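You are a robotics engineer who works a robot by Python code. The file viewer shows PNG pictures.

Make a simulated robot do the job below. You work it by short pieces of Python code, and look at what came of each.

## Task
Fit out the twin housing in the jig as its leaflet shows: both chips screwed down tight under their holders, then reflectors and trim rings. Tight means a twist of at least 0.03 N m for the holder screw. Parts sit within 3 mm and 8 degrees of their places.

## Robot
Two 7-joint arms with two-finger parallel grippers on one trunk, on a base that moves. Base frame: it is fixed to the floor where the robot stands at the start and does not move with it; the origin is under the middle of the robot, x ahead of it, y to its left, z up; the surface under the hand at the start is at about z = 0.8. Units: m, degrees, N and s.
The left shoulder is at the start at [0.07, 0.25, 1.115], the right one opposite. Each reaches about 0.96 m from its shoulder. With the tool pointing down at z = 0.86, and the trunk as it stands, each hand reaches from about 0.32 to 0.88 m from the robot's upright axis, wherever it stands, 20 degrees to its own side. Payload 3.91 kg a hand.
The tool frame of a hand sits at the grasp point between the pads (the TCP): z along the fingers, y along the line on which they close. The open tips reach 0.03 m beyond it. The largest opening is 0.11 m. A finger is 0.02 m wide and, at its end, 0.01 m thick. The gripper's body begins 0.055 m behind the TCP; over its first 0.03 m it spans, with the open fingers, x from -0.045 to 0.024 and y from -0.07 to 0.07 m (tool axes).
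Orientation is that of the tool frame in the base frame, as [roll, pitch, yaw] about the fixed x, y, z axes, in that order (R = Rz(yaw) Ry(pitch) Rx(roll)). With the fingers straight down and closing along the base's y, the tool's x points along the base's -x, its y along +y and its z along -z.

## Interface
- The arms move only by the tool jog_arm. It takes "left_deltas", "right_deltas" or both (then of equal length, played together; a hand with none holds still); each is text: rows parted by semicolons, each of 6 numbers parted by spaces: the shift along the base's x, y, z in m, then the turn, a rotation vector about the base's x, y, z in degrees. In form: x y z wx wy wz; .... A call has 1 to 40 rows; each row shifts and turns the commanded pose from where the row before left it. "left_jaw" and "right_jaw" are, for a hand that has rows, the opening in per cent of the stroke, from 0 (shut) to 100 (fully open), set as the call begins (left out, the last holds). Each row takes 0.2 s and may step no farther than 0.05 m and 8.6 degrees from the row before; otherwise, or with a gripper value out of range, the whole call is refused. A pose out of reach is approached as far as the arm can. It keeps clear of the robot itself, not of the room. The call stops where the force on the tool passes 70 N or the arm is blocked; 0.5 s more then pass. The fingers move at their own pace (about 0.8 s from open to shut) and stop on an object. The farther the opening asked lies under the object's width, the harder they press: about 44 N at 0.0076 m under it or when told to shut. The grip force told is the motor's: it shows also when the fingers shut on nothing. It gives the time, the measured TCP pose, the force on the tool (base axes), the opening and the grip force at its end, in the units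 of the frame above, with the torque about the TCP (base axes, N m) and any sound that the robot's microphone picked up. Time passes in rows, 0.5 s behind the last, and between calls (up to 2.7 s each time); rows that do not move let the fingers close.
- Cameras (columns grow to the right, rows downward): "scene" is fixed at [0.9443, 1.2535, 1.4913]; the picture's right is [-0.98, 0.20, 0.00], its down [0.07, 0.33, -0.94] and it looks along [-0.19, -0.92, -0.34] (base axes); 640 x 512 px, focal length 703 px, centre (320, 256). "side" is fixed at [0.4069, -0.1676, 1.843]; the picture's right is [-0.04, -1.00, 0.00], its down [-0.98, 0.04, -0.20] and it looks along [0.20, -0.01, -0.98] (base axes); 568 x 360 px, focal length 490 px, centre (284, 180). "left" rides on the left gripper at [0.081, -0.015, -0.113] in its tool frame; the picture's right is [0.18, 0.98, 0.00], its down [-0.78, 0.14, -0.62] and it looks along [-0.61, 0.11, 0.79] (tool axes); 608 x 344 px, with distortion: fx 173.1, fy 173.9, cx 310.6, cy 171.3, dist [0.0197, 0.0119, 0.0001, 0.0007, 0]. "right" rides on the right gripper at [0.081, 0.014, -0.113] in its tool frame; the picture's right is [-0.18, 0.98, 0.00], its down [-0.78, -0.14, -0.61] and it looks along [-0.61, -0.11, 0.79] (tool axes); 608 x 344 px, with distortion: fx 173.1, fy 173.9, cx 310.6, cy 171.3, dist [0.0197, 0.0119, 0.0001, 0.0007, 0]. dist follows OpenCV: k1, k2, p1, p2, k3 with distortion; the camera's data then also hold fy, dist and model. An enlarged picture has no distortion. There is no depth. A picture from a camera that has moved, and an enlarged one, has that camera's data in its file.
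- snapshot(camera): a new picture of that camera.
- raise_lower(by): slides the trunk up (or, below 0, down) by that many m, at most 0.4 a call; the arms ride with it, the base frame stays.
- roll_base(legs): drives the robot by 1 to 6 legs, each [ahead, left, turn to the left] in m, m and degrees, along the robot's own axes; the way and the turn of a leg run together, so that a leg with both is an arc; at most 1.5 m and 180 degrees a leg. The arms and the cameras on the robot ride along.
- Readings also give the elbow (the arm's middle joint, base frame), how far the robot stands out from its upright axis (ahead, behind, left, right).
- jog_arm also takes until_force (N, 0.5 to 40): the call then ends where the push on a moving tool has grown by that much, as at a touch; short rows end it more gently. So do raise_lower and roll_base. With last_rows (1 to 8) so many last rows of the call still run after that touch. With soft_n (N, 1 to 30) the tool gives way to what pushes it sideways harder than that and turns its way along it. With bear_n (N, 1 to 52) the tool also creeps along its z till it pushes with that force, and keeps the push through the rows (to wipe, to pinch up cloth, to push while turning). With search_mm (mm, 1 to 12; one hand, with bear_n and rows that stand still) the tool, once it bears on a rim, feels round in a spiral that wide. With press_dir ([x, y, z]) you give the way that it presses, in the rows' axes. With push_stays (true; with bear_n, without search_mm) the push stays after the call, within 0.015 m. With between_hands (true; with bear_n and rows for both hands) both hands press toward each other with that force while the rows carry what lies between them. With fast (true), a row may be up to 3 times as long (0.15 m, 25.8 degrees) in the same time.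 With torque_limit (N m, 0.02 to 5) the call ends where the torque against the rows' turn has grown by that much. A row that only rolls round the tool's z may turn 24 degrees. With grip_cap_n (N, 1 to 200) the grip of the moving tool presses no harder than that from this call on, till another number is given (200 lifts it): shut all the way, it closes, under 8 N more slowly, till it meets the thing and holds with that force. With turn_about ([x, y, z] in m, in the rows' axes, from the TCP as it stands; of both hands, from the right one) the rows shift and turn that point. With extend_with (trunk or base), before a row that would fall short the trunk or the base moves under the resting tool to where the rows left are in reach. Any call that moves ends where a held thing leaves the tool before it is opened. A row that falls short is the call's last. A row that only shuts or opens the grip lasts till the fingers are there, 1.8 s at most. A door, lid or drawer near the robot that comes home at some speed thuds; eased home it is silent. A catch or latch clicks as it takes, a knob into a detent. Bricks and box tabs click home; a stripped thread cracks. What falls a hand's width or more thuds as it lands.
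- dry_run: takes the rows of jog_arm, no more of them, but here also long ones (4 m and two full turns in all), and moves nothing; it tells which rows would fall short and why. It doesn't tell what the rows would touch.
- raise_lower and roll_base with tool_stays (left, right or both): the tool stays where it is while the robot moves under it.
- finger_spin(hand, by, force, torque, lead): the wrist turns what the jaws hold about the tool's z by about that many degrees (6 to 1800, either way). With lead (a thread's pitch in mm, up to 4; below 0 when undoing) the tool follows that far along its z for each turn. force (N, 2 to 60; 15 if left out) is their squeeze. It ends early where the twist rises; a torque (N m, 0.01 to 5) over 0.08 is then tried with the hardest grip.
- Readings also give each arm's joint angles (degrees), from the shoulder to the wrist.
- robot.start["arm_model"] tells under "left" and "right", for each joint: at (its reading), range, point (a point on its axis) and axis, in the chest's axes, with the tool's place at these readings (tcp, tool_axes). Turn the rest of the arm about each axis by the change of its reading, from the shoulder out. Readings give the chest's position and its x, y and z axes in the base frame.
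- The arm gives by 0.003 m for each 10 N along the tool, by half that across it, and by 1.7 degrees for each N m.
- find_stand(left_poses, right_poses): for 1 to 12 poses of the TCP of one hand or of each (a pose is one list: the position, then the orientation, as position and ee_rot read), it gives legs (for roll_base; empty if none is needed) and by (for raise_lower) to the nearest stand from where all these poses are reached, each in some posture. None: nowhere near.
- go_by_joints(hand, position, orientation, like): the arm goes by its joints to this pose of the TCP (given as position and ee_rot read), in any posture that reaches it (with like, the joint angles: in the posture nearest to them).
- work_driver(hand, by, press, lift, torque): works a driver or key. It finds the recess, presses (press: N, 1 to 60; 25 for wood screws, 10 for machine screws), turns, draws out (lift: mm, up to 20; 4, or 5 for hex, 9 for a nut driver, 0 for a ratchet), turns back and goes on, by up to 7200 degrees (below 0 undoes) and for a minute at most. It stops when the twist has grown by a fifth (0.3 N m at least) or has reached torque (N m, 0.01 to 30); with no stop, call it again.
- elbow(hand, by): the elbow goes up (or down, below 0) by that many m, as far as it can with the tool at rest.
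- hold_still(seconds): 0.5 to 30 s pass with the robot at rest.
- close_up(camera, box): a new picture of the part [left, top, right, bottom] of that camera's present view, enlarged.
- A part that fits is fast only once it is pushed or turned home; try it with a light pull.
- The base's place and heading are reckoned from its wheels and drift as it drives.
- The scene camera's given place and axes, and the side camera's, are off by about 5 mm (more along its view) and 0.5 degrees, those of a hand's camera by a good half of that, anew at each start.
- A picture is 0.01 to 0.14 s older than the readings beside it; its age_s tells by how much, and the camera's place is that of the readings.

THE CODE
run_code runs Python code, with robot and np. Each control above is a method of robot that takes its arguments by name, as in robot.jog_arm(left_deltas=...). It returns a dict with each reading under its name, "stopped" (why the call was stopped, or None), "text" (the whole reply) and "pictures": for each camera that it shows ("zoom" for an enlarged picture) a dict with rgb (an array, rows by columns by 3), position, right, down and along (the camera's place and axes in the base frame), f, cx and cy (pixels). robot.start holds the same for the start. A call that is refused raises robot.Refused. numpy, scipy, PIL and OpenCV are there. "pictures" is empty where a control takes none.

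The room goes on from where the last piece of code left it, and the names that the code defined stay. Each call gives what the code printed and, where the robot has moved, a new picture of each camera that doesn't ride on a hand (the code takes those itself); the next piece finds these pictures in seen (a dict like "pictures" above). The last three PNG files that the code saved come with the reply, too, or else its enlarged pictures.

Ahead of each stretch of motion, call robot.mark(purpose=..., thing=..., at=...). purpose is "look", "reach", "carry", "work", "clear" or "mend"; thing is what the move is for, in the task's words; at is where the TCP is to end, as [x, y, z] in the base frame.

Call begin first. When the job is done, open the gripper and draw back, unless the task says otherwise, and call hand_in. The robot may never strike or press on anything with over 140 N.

Request:
begin()

```text
The code runs in /workdir/runs/start0.
time_s: 0.0
left_position: [0.6358, 0.063, 1.1572]
left_ee_rot: [179.8, -0.1, -180.0]
left_force: [-1.0, 1.2, -0.1]
left_moment: [0.04, 0.0, -0.03]
left_grip_width: 0.11
left_grasp_force: 0.1
left_joint angles: [102.6, 17.3, -73.3, 74.6, -83.3, 112.6, -119.6]
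left_elbow: [0.4498, 0.3499, 1.2051]
right_position: [0.4325, -0.4067, 1.1373]
right_ee_rot: [180.0, 0.0, -180.0]
right_force: [-0.4, 0.1, -0.7]
right_moment: [-0.01, 0.0, 0.01]
right_grip_width: 0.1101
right_grasp_force: 0.1
right_joint angles: [111.8, 74.8, -79.5, 115.7, -69.9, 115.3, -134.1]
right_elbow: [0.1843, -0.6288, 1.1657]
trunk travel left (down, up): [-0.55, 0.39]
robot x, y, heading: [-0.0054, 0.0007, -0.1]
stands out: [0.691, 0.29, 0.431, 0.708]
chest position: [0.0041, -0.0023, 1.1155]
chest axes: [[1.0, 0.0, -0.0037], [0.0, 1.0, 0.0014], [0.0037, -0.0014, 1.0]]
at 0 s; pictures: scene, side
```

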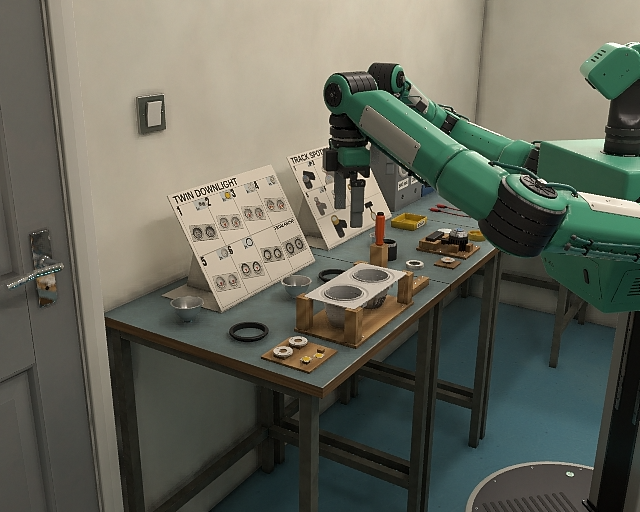

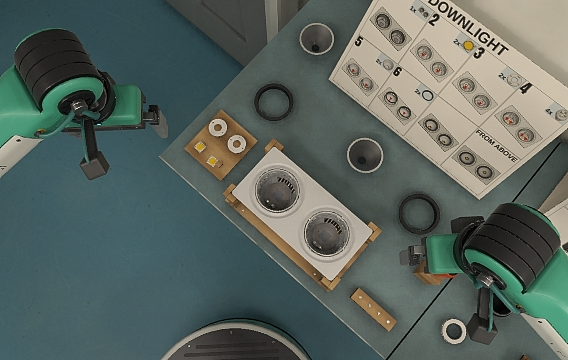

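```python
from PIL import Image
import json
def save(p,name,scale=1):
    im=Image.fromarray(p['rgb'] if isinstance(p,dict) else p)
    if scale!=1: im=im.resize((int(im.width*scale),int(im.height*scale)),Image.LANCZOS)
    im.save(name)
print({k:v for k,v in robot.start.items() if k not in('pictures','text')})
for c,p in robot.start['pictures'].items(): print(c,{k:v for k,v in p.items() if k!='rgb'})
r=robot.close_up(camera='scene',box=[160,155,320,315]); save(r['pictures']['zoom'],'a.png'); print(r['text'],r['pictures']['zoom']['rgb'].shape)
r=robot.close_up(camera='side',box=[325,0,568,205]); save(r['pictures']['zoom'],'b.png')
r=robot.close_up(camera='side',box=[170,90,410,340]); save(r['pictures']['zoom'],'c.png')
```

```text
{'stopped': None, 'time_s': 0.0, 'left_position': [0.6358, 0.063, 1.1572], 'left_ee_rot': [179.8, -0.1, -180.0], 'left_force': [-1.0, 1.2, -0.1], 'left_moment': [0.04, 0.0, -0.03], 'left_grip_width': 0.11, 'left_grasp_force': 0.1, 'left_joint angles': [102.6, 17.3, -73.3, 74.6, -83.3, 112.6, -119.6], 'left_elbow': [0.4498, 0.3499, 1.2051], 'right_position': [0.4325, -0.4067, 1.1373], 'right_ee_rot': [180.0, 0.0, -180.0], 'right_force': [-0.4, 0.1, -0.7], 'right_moment': [-0.01, 0.0, 0.01], 'right_grip_width': 0.1101, 'right_grasp_force': 0.1, 'right_joint angles': [111.8, 74.8, -79.5, 115.7, -69.9, 115.3, -134.1], 'right_elbow': [0.1843, -0.6288, 1.1657], 'trunk travel left (down, up)': [-0.55, 0.39], 'robot x, y, heading': [-0.0054, 0.0007, -0.1], 'stands out': [0.691, 0.29, 0.431, 0.708], 'chest position': [0.0041, -0.0023, 1.1155], 'chest axes': [[1.0, 0.0, -0.0037], [0.0, 1.0, 0.0014], [0.0037, -0.0014, 1.0]], 'arm_model': {'left': {'at': [102.58, 17.31, -73.3, 74.63, -83.3, 112.57, -119.58], 'range': [[-66.0, 170.0], [-23.0, 147.0], [-147.0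, 147.0], [2.0, 144.0], [-164.0, 164.0], [-115.0, 115.0], [-172.0, 172.0]], 'point': [[0.0659, 0.1759, 0.0003], [0.0659, 0.2515, 0.0002], [0.1776, 0.2873, 0.0255], [0.4426, 0.3524, 0.0915], [0.5131, 0.268, 0.1397], [0.6271, 0.0661, 0.2373], [0.6275, 0.066, 0.1823]], 'axis': [[0.0, -1.0, 0.0014], [-0.2214, 0.0013, 0.9752], [-0.931, -0.2978, -0.2109], [0.2954, -0.2756, -0.9148], [-0.4533, 0.8024, -0.3881], [0.8697, 0.4936, 0.0046], [-0.0063, 0.0017, 1.0]], 'slides': [False, False, False, False, False, False, False], 'tcp': [0.6283, 0.0657, 0.0473], 'tool_axes': [[-1.0, 0.0002, -0.0063], [0.0002, 1.0, -0.0017], [0.0063, -0.0017, -1.0]]}, 'right': {'at': [111.78, 74.83, -79.46, 115.67, -69.88, 115.29, -134.14], 'range': [[-66.0, 170.0], [-23.0, 147.0], [-147.0, 147.0], [2.0, 144.0], [-164.0, 164.0], [-115.0, 115.0], [-172.0, 172.0]], 'point': [[0.0659, -0.1729, 0.0008], [0.0659, -0.2485, 0.0009], [0.095, -0.3643, 0.0128], [0.1791, -0.6293, 0.0511], [0.2647, -0.5675, 0.1084], [0.4222, -0.4038, 0.2165], [0.4226, -0.4039, 0.1615]], 'axis': [[0.0, -1.0, 0.0014], [0.3745, -0.0013, -0.9272], [0.2426, -0.965, 0.0993], [-0.5319, -0.0467, 0.8455], [0.6262, 0.6505, 0.4299], [-0.7183, 0.6957, -0.0065], [0.0068, -0.0024, -1.0]], 'slides': [False, False, False, False, False, False, False], 'tcp': [0.4235, -0.4043, 0.0265], 'tool_axes': [[-1.0, -0.0009, -0.0068], [-0.0008, 1.0, -0.0024], [0.0068, -0.0024, -1.0]]}}}
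scene {'position': array([0.9443, 1.2535, 1.4913]), 'right': array([-0.9796,  0.201 ,  0.    ]), 'down': array([ 0.0683,  0.3329, -0.9405]), 'along': array([-0.189 , -0.9213, -0.3398]), 'f': 703.4, 'cx': 320.0, 'cy': 256.0, 'age_s': 0.018}
right {'position': array([ 0.3503, -0.3934,  1.249 ]), 'right': array([ 1.779e-01,  9.840e-01, -4.000e-04]), 'down': array([ 0.7762, -0.14  ,  0.6147]), 'along': array([ 0.6048, -0.1096, -0.7887]), 'f': 173.1, 'cx': 310.6, 'cy': 171.3, 'fy': 173.9, 'dist': array([0.0197, 0.0119, 0.0001, 0.0007, 0.    ]), 'model': 'radial', 'age_s': 0.035}
left {'position': array([0.5538, 0.0484, 1.269 ]), 'right': array([-0.1783,  0.9839,  0.0025]), 'down': array([0.7764, 0.1392, 0.6146]), 'along': array([ 0.6045,  0.1116, -0.7888]), 'f': 173.1, 'cx': 310.6, 'cy': 171.3, 'fy': 173.9, 'dist': array([0.0197, 0.0119, 0.0001, 0.0007, 0.    ]), 'model': 'radial', 'age_s': 0.02}
side {'position': array([ 0.4069, -0.1676,  1.843 ]), 'right': array([-0.0413, -0.9991,  0.    ]), 'down': array([-0.9786,  0.0405, -0.2018]), 'along': array([ 0.2017, -0.0083, -0.9794]), 'f': 490.2, 'cx': 284.0, 'cy': 180.0, 'age_s': 0.018}
3.20 times; it has an f, cx and cy of its own (512, 640, 3)
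at 0 s; pictures: a.png, b.png, c.png
```

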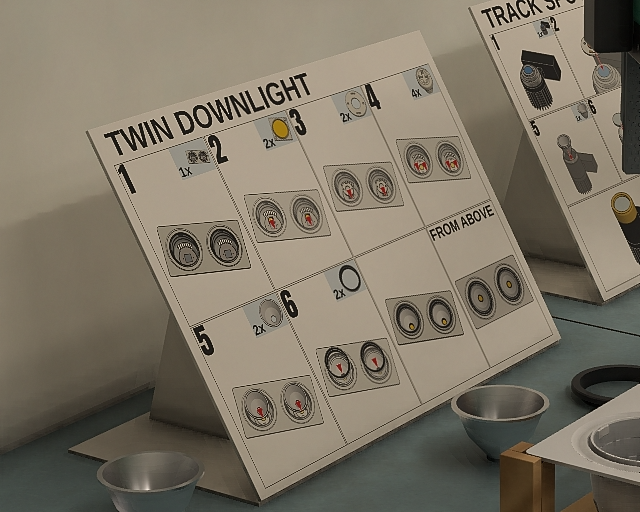

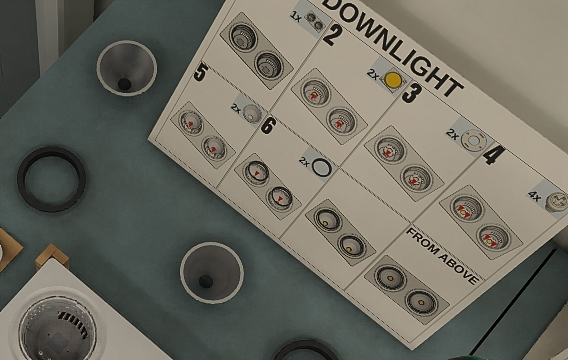

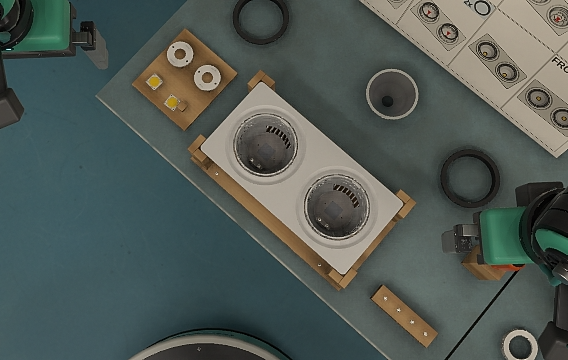

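```python
def zoom(cam,box,name=None,scale=1):
    r=robot.close_up(camera=cam,box=[int(b) for b in box]); p=r['pictures']['zoom']
    if name: save(p,name,scale)
    return p
def tile(ps,name,cols=2,scale=1):
    ims=[(p['rgb'] if isinstance(p,dict) else p) for p in ps]
    h=max(i.shape[0] for i in ims); w=max(i.shape[1] for i in ims)
    rows=(len(ims)+cols-1)//cols
    o=np.zeros((rows*h,cols*w,3),np.uint8)
    for k,i in enumerate(ims): o[k//cols*h:k//cols*h+i.shape[0],k%cols*w:k%cols*w+i.shape[1]]=i
    save(o,name,scale)
tile([zoom('side',[355,0,450,60]),zoom('side',[405,25,500,85]),zoom('side',[440,55,535,115]),zoom('side',[473,85,568,145])],'a.png',2,1.5)
tile([zoom('side',[325,45,420,105]),zoom('side',[365,70,460,130]),zoom('side',[400,100,495,160]),zoom('side',[435,128,530,188])],'b.png',2,1.5)
tile([zoom('scene',[175,180,255,244]),zoom('scene',[230,165,310,229]),zoom('scene',[195,235,275,299]),zoom('scene',[245,215,325,279])],'c.png',2,1.3)
```

```text
at 0 s; pictures: a.png, b.png, c.png
```

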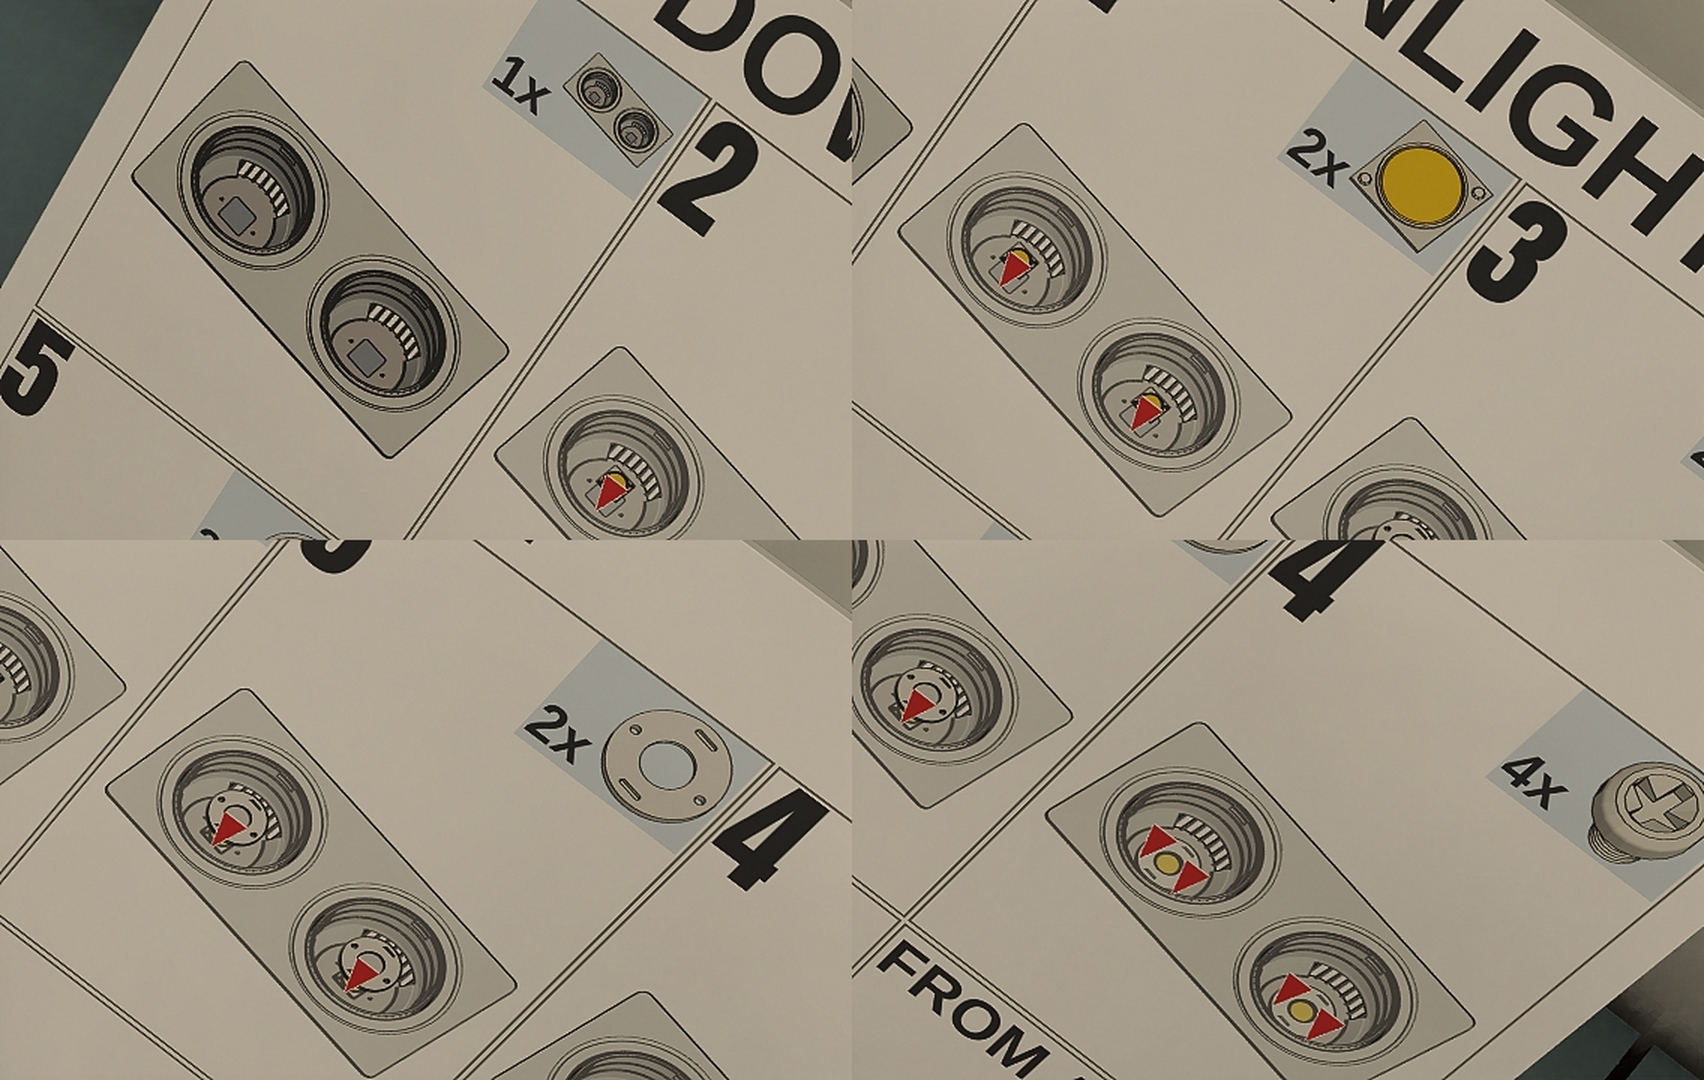

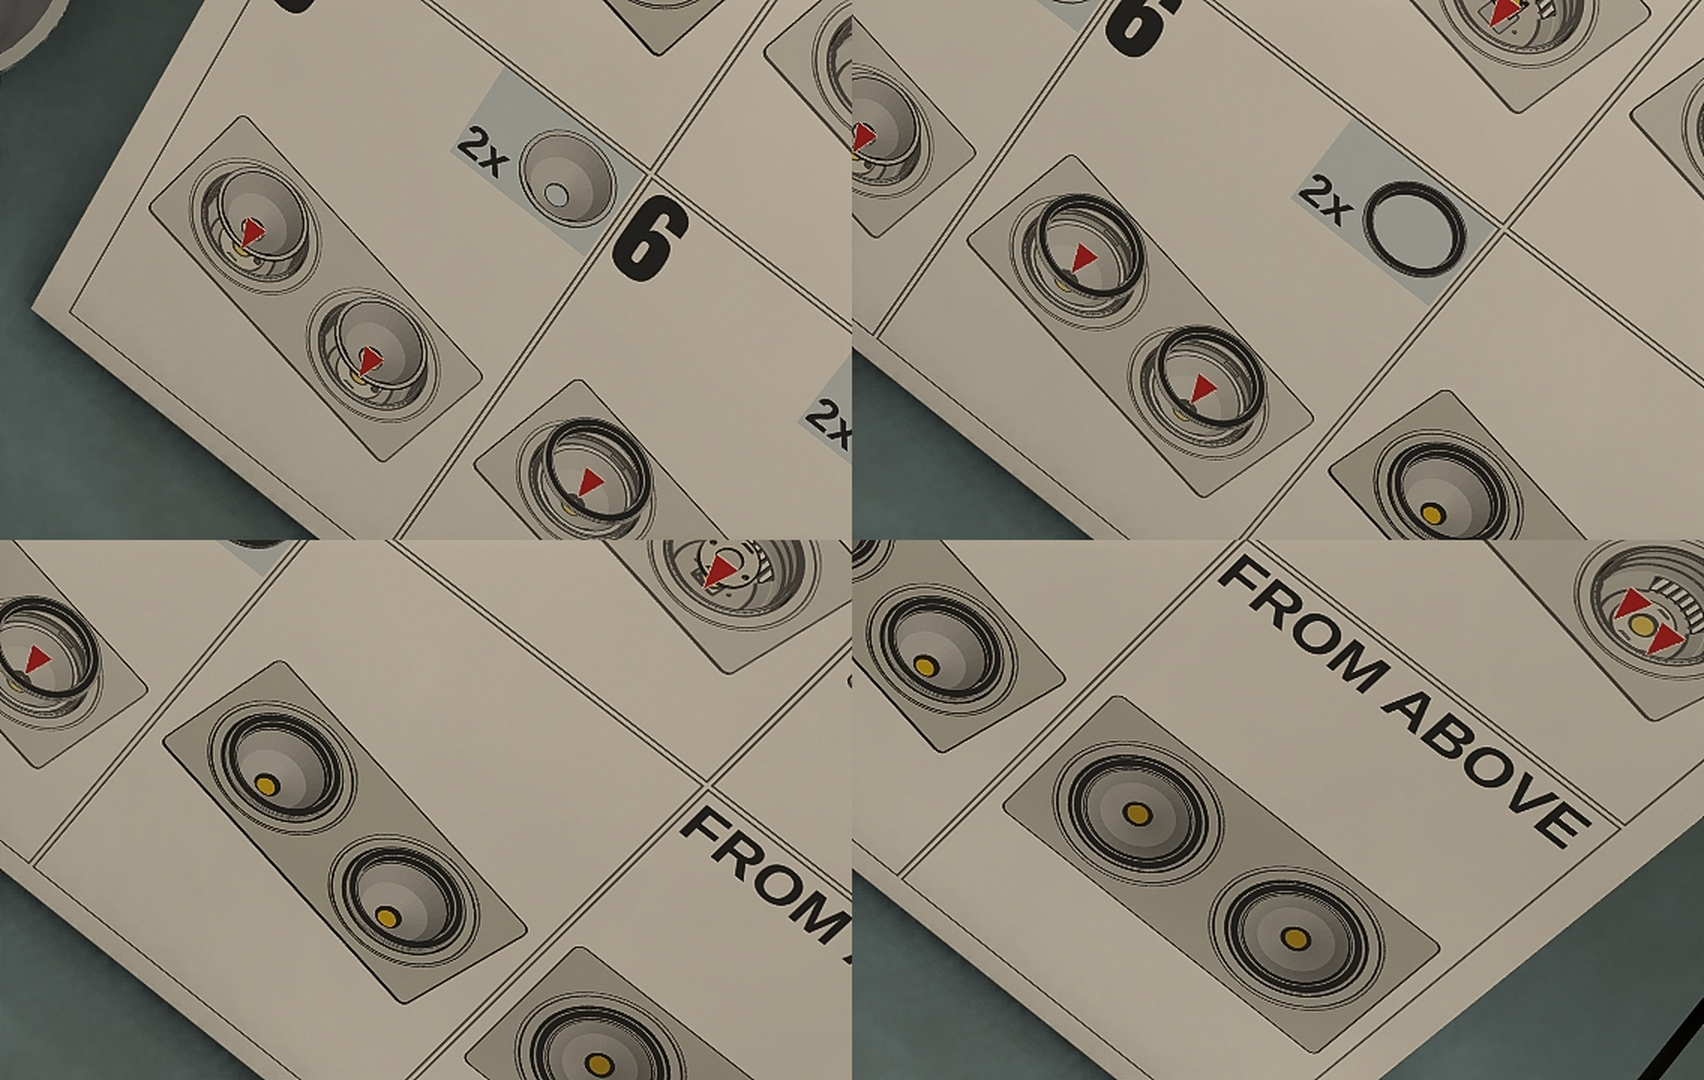

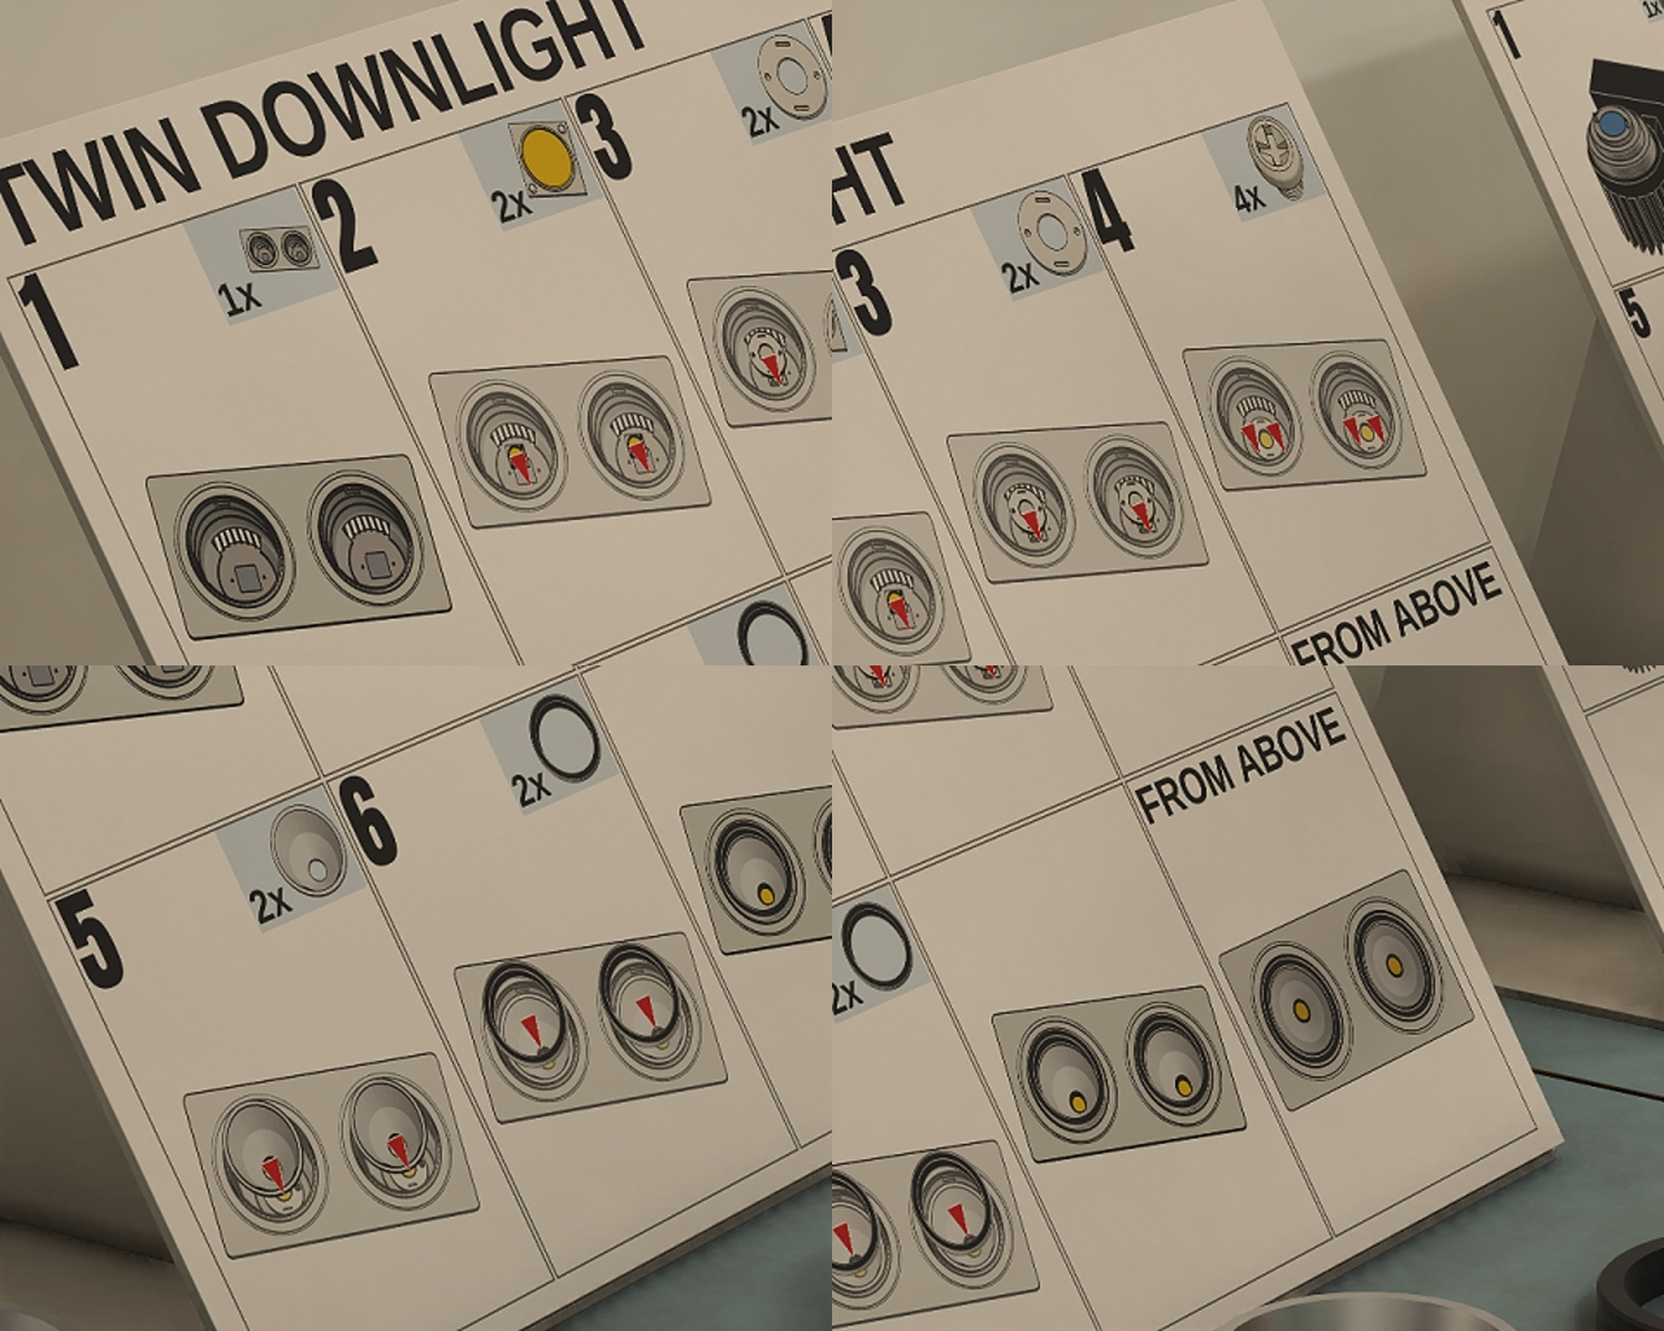

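```python
tile([zoom('side',[175,115,270,175]),zoom('side',[230,160,325,220]),zoom('side',[280,203,375,263]),zoom('side',[325,278,420,338])],'a.png',2,1.5)
tile([zoom('scene',[255,315,345,387]),zoom('scene',[300,255,406,340]),zoom('scene',[340,200,440,280]),zoom('scene',[385,225,485,305])],'b.png',2,1.3)
L=robot.snapshot(camera='left')['pictures']['left'];R=robot.snapshot(camera='right')['pictures']['right']
tile([L,R],'c.png',1,2)
```

```text
at 0 s; pictures: a.png, b.png, c.png
```

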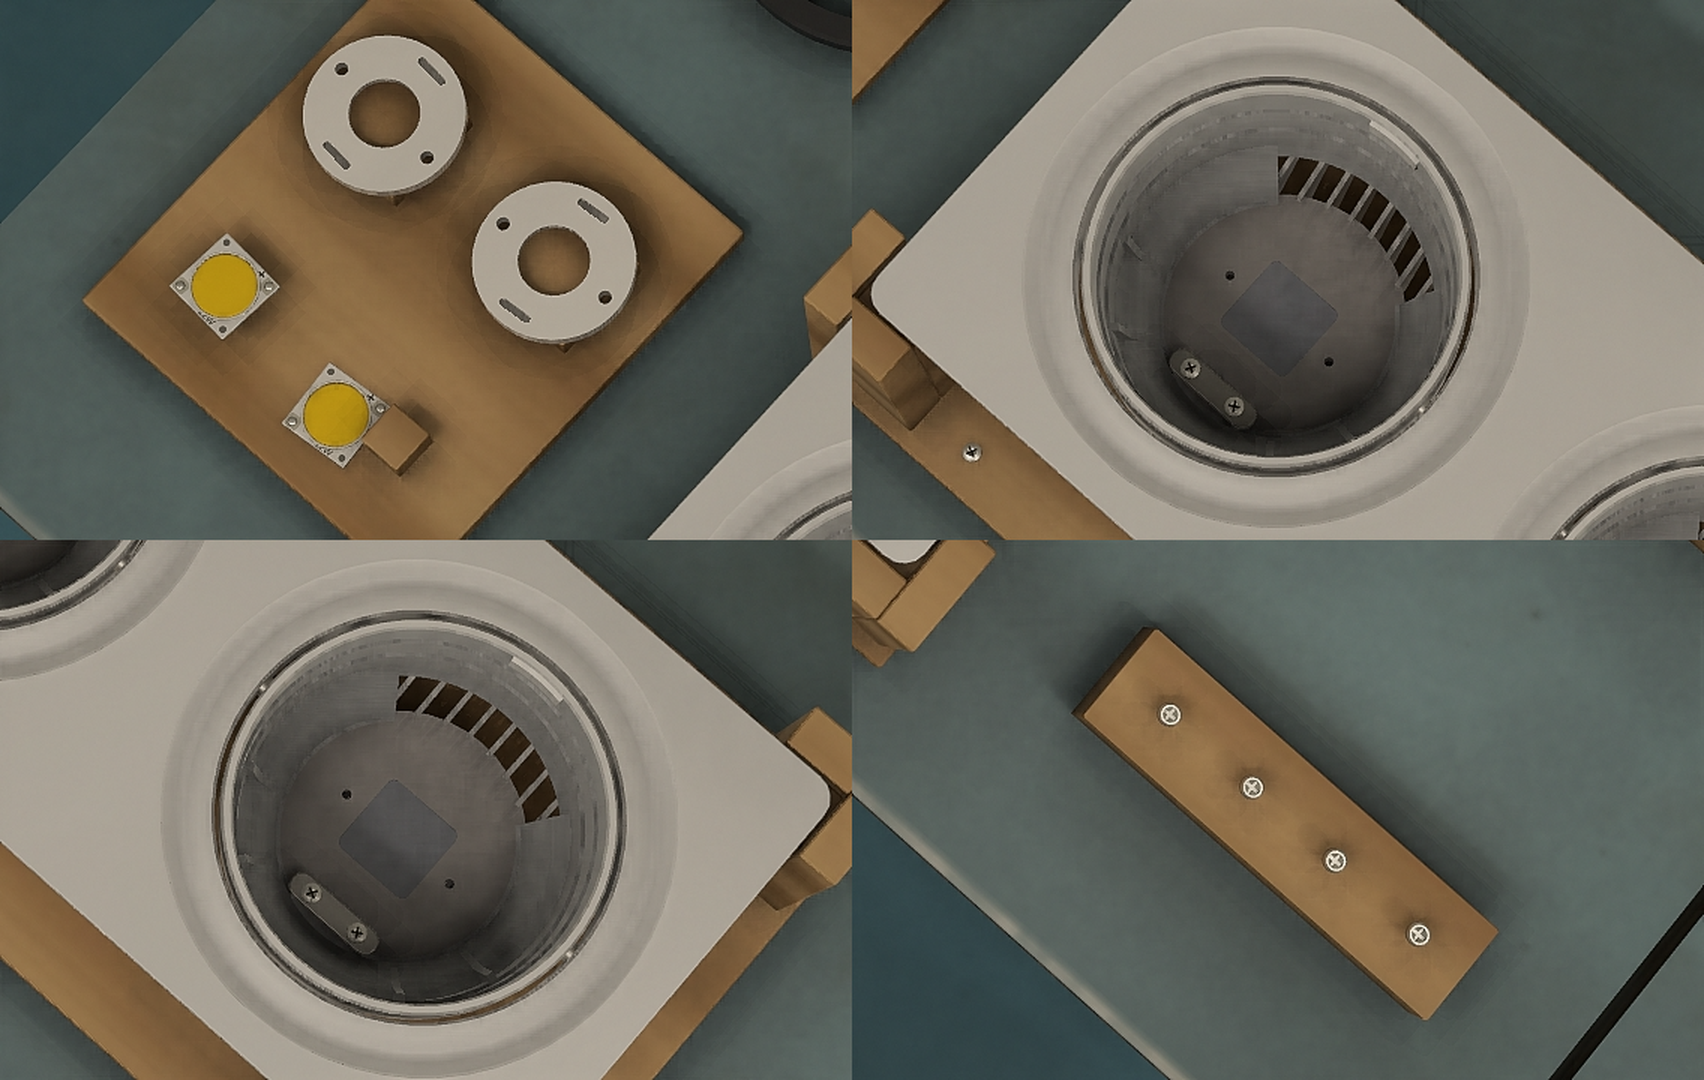

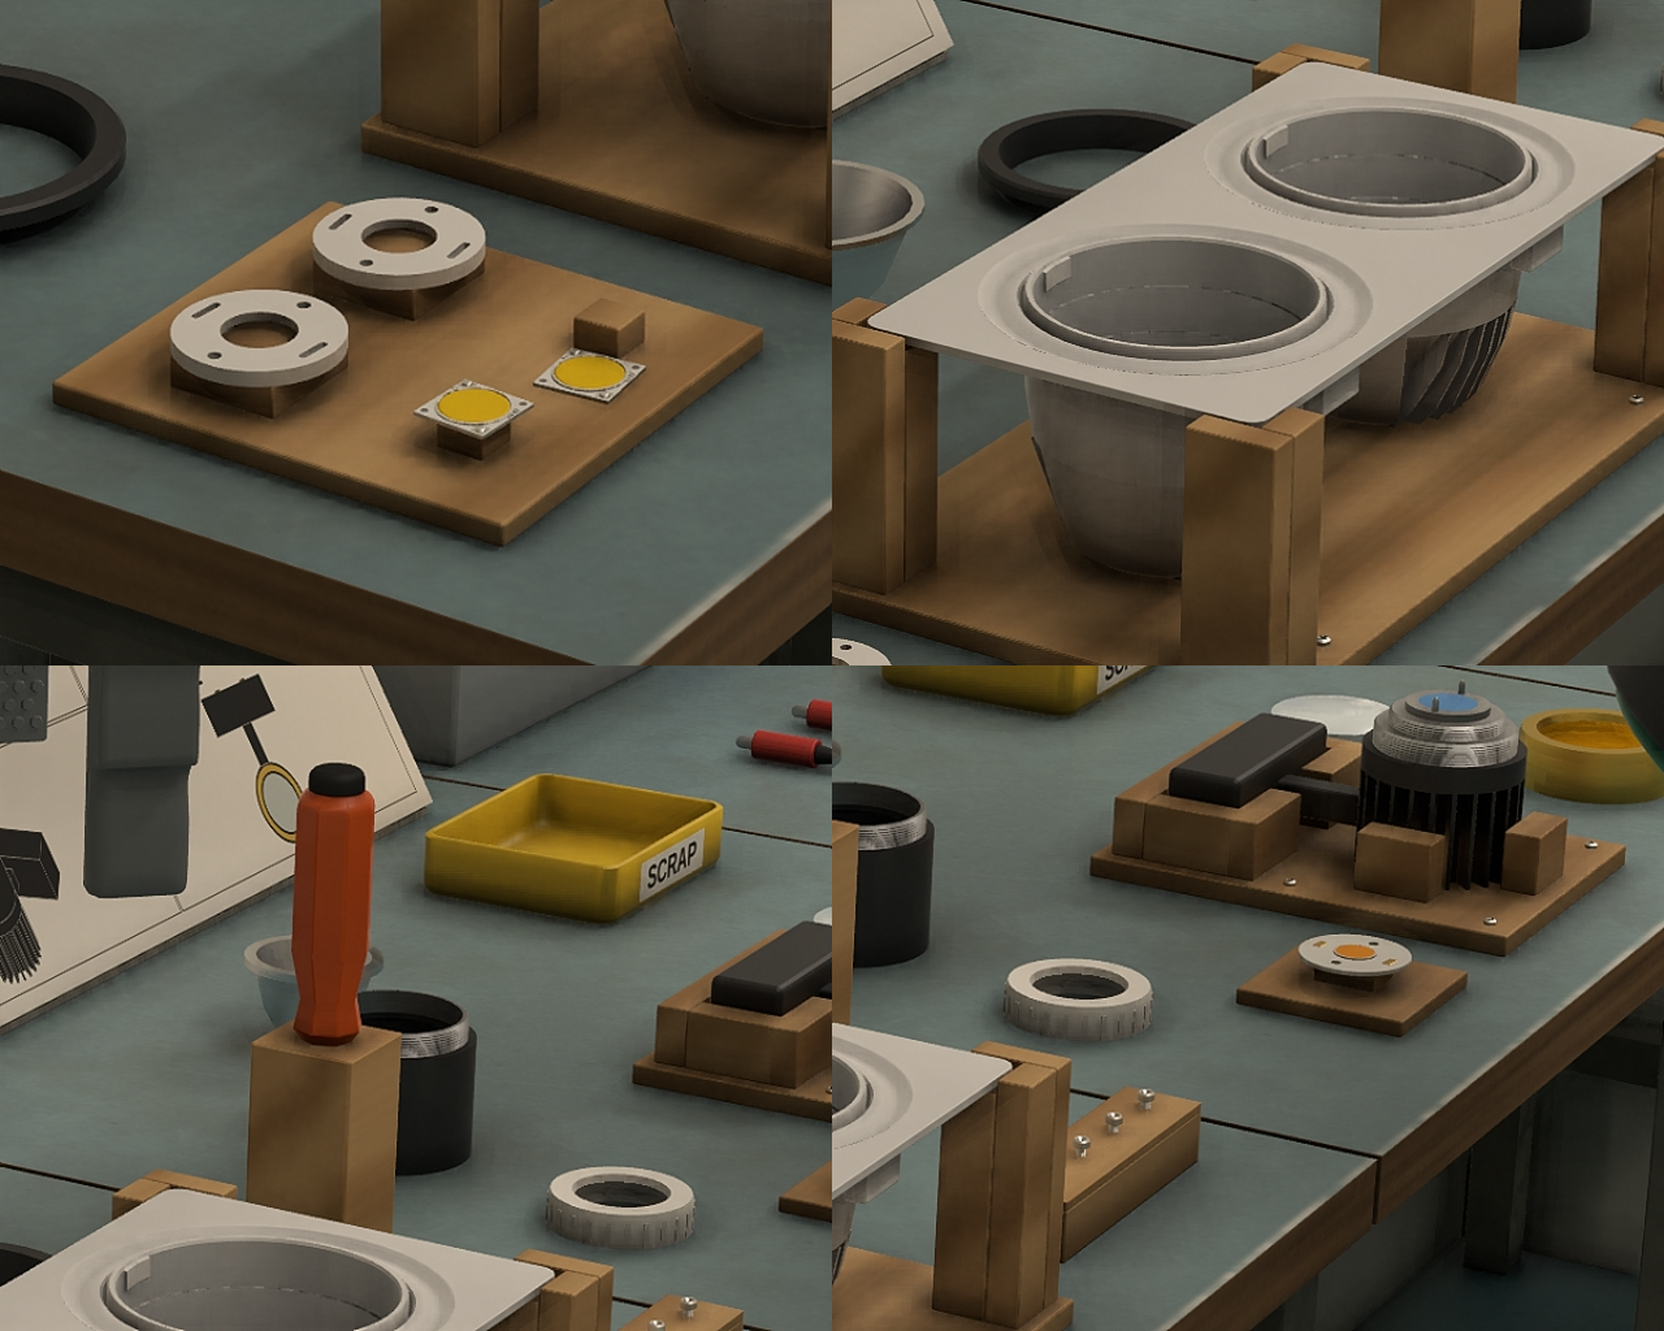

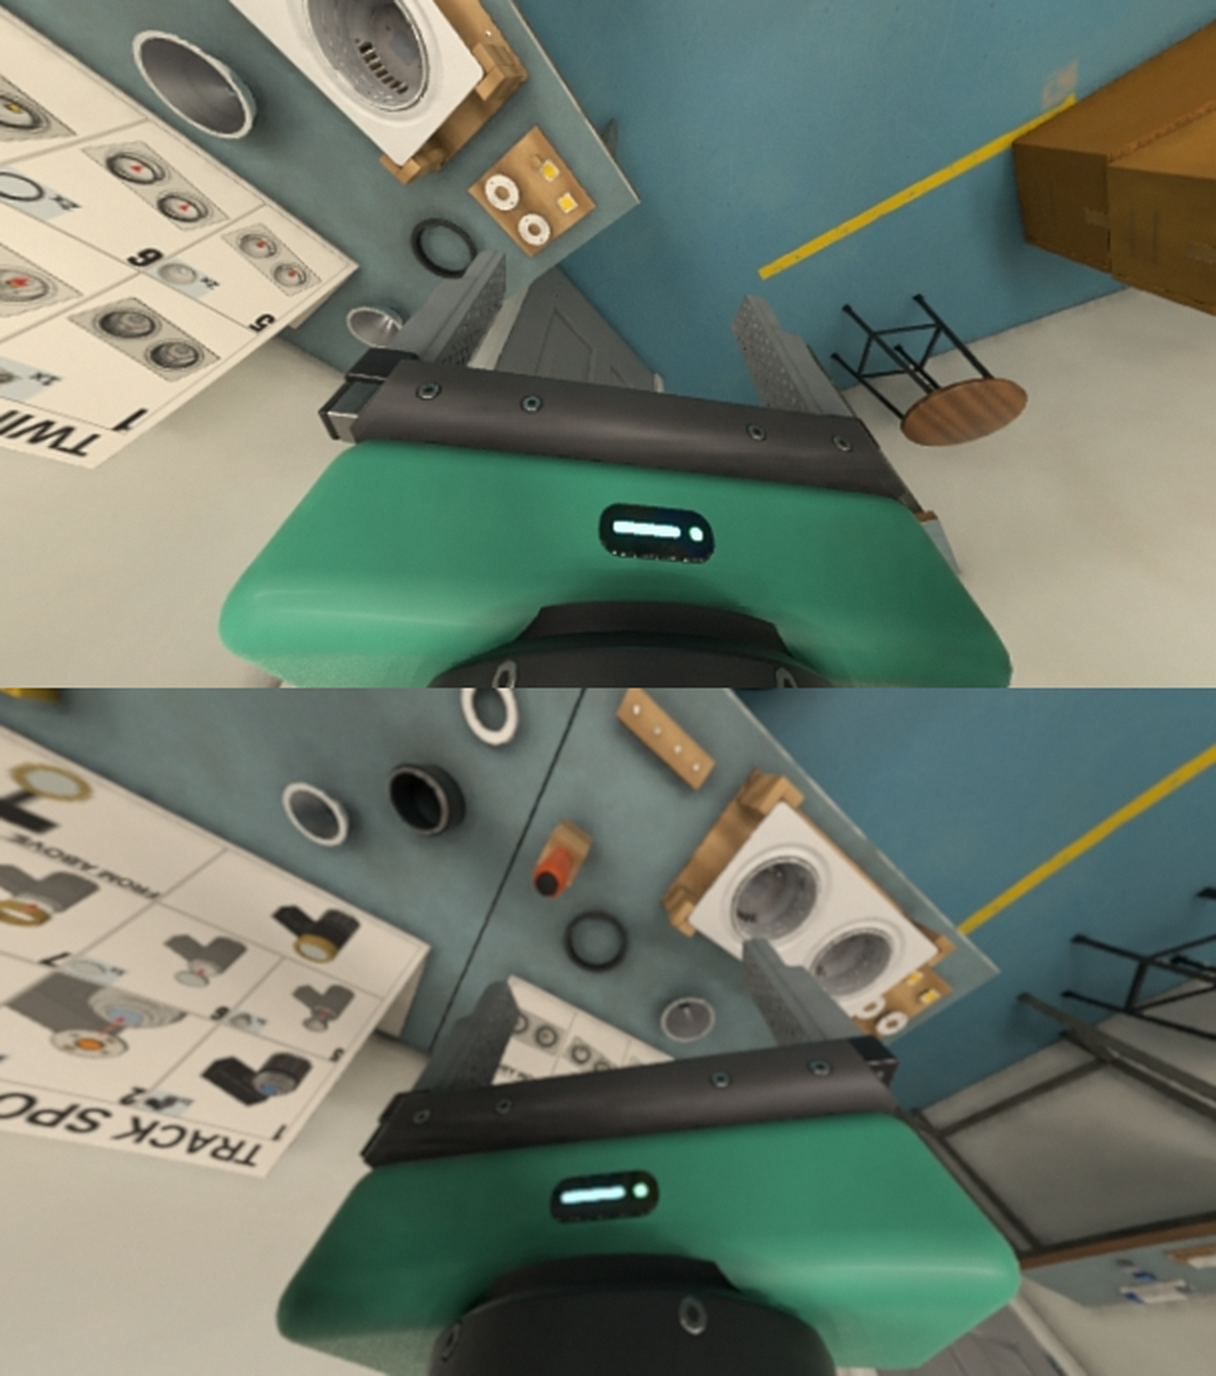

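```python
Z={}
Z['side_tray']=zoom('side',[175,112,270,172],'a.png',3)
Z['scene_tray']=zoom('scene',[250,300,356,385],'b.png',2.5)
Z['left_tray']=zoom('left',[220,55,321,135],'c.png',2.5)
for k,p in Z.items(): print(k,{a:b for a,b in p.items() if a!='rgb'},p['rgb'].shape)
```

```text
side_tray {'position': array([ 0.4069, -0.1676,  1.843 ]), 'right': array([-0.0413, -0.9991,  0.    ]), 'down': array([-0.9786,  0.0405, -0.2018]), 'along': array([ 0.2017, -0.0083, -0.9794]), 'f': 2930.6, 'cx': 651.7, 'cy': 407.2, 'age_s': 0.018} (360, 568, 3)
scene_tray {'position': array([0.9443, 1.2535, 1.4913]), 'right': array([-0.9796,  0.201 ,  0.    ]), 'down': array([ 0.0683,  0.3329, -0.9405]), 'along': array([-0.189 , -0.9213, -0.3398]), 'f': 4236.7, 'cx': 422.4, 'cy': -265.0, 'age_s': 0.018} (512, 640, 3)
left_tray {'position': array([0.5538, 0.0484, 1.269 ]), 'right': array([-0.1783,  0.9839,  0.0025]), 'down': array([0.7764, 0.1392, 0.6146]), 'along': array([ 0.6045,  0.1116, -0.7888]), 'f': 760.8, 'cx': 478.9, 'cy': 503.5, 'age_s': 0.02} (346, 608, 3)
at 0 s; pictures: a.png, b.png, c.png
```

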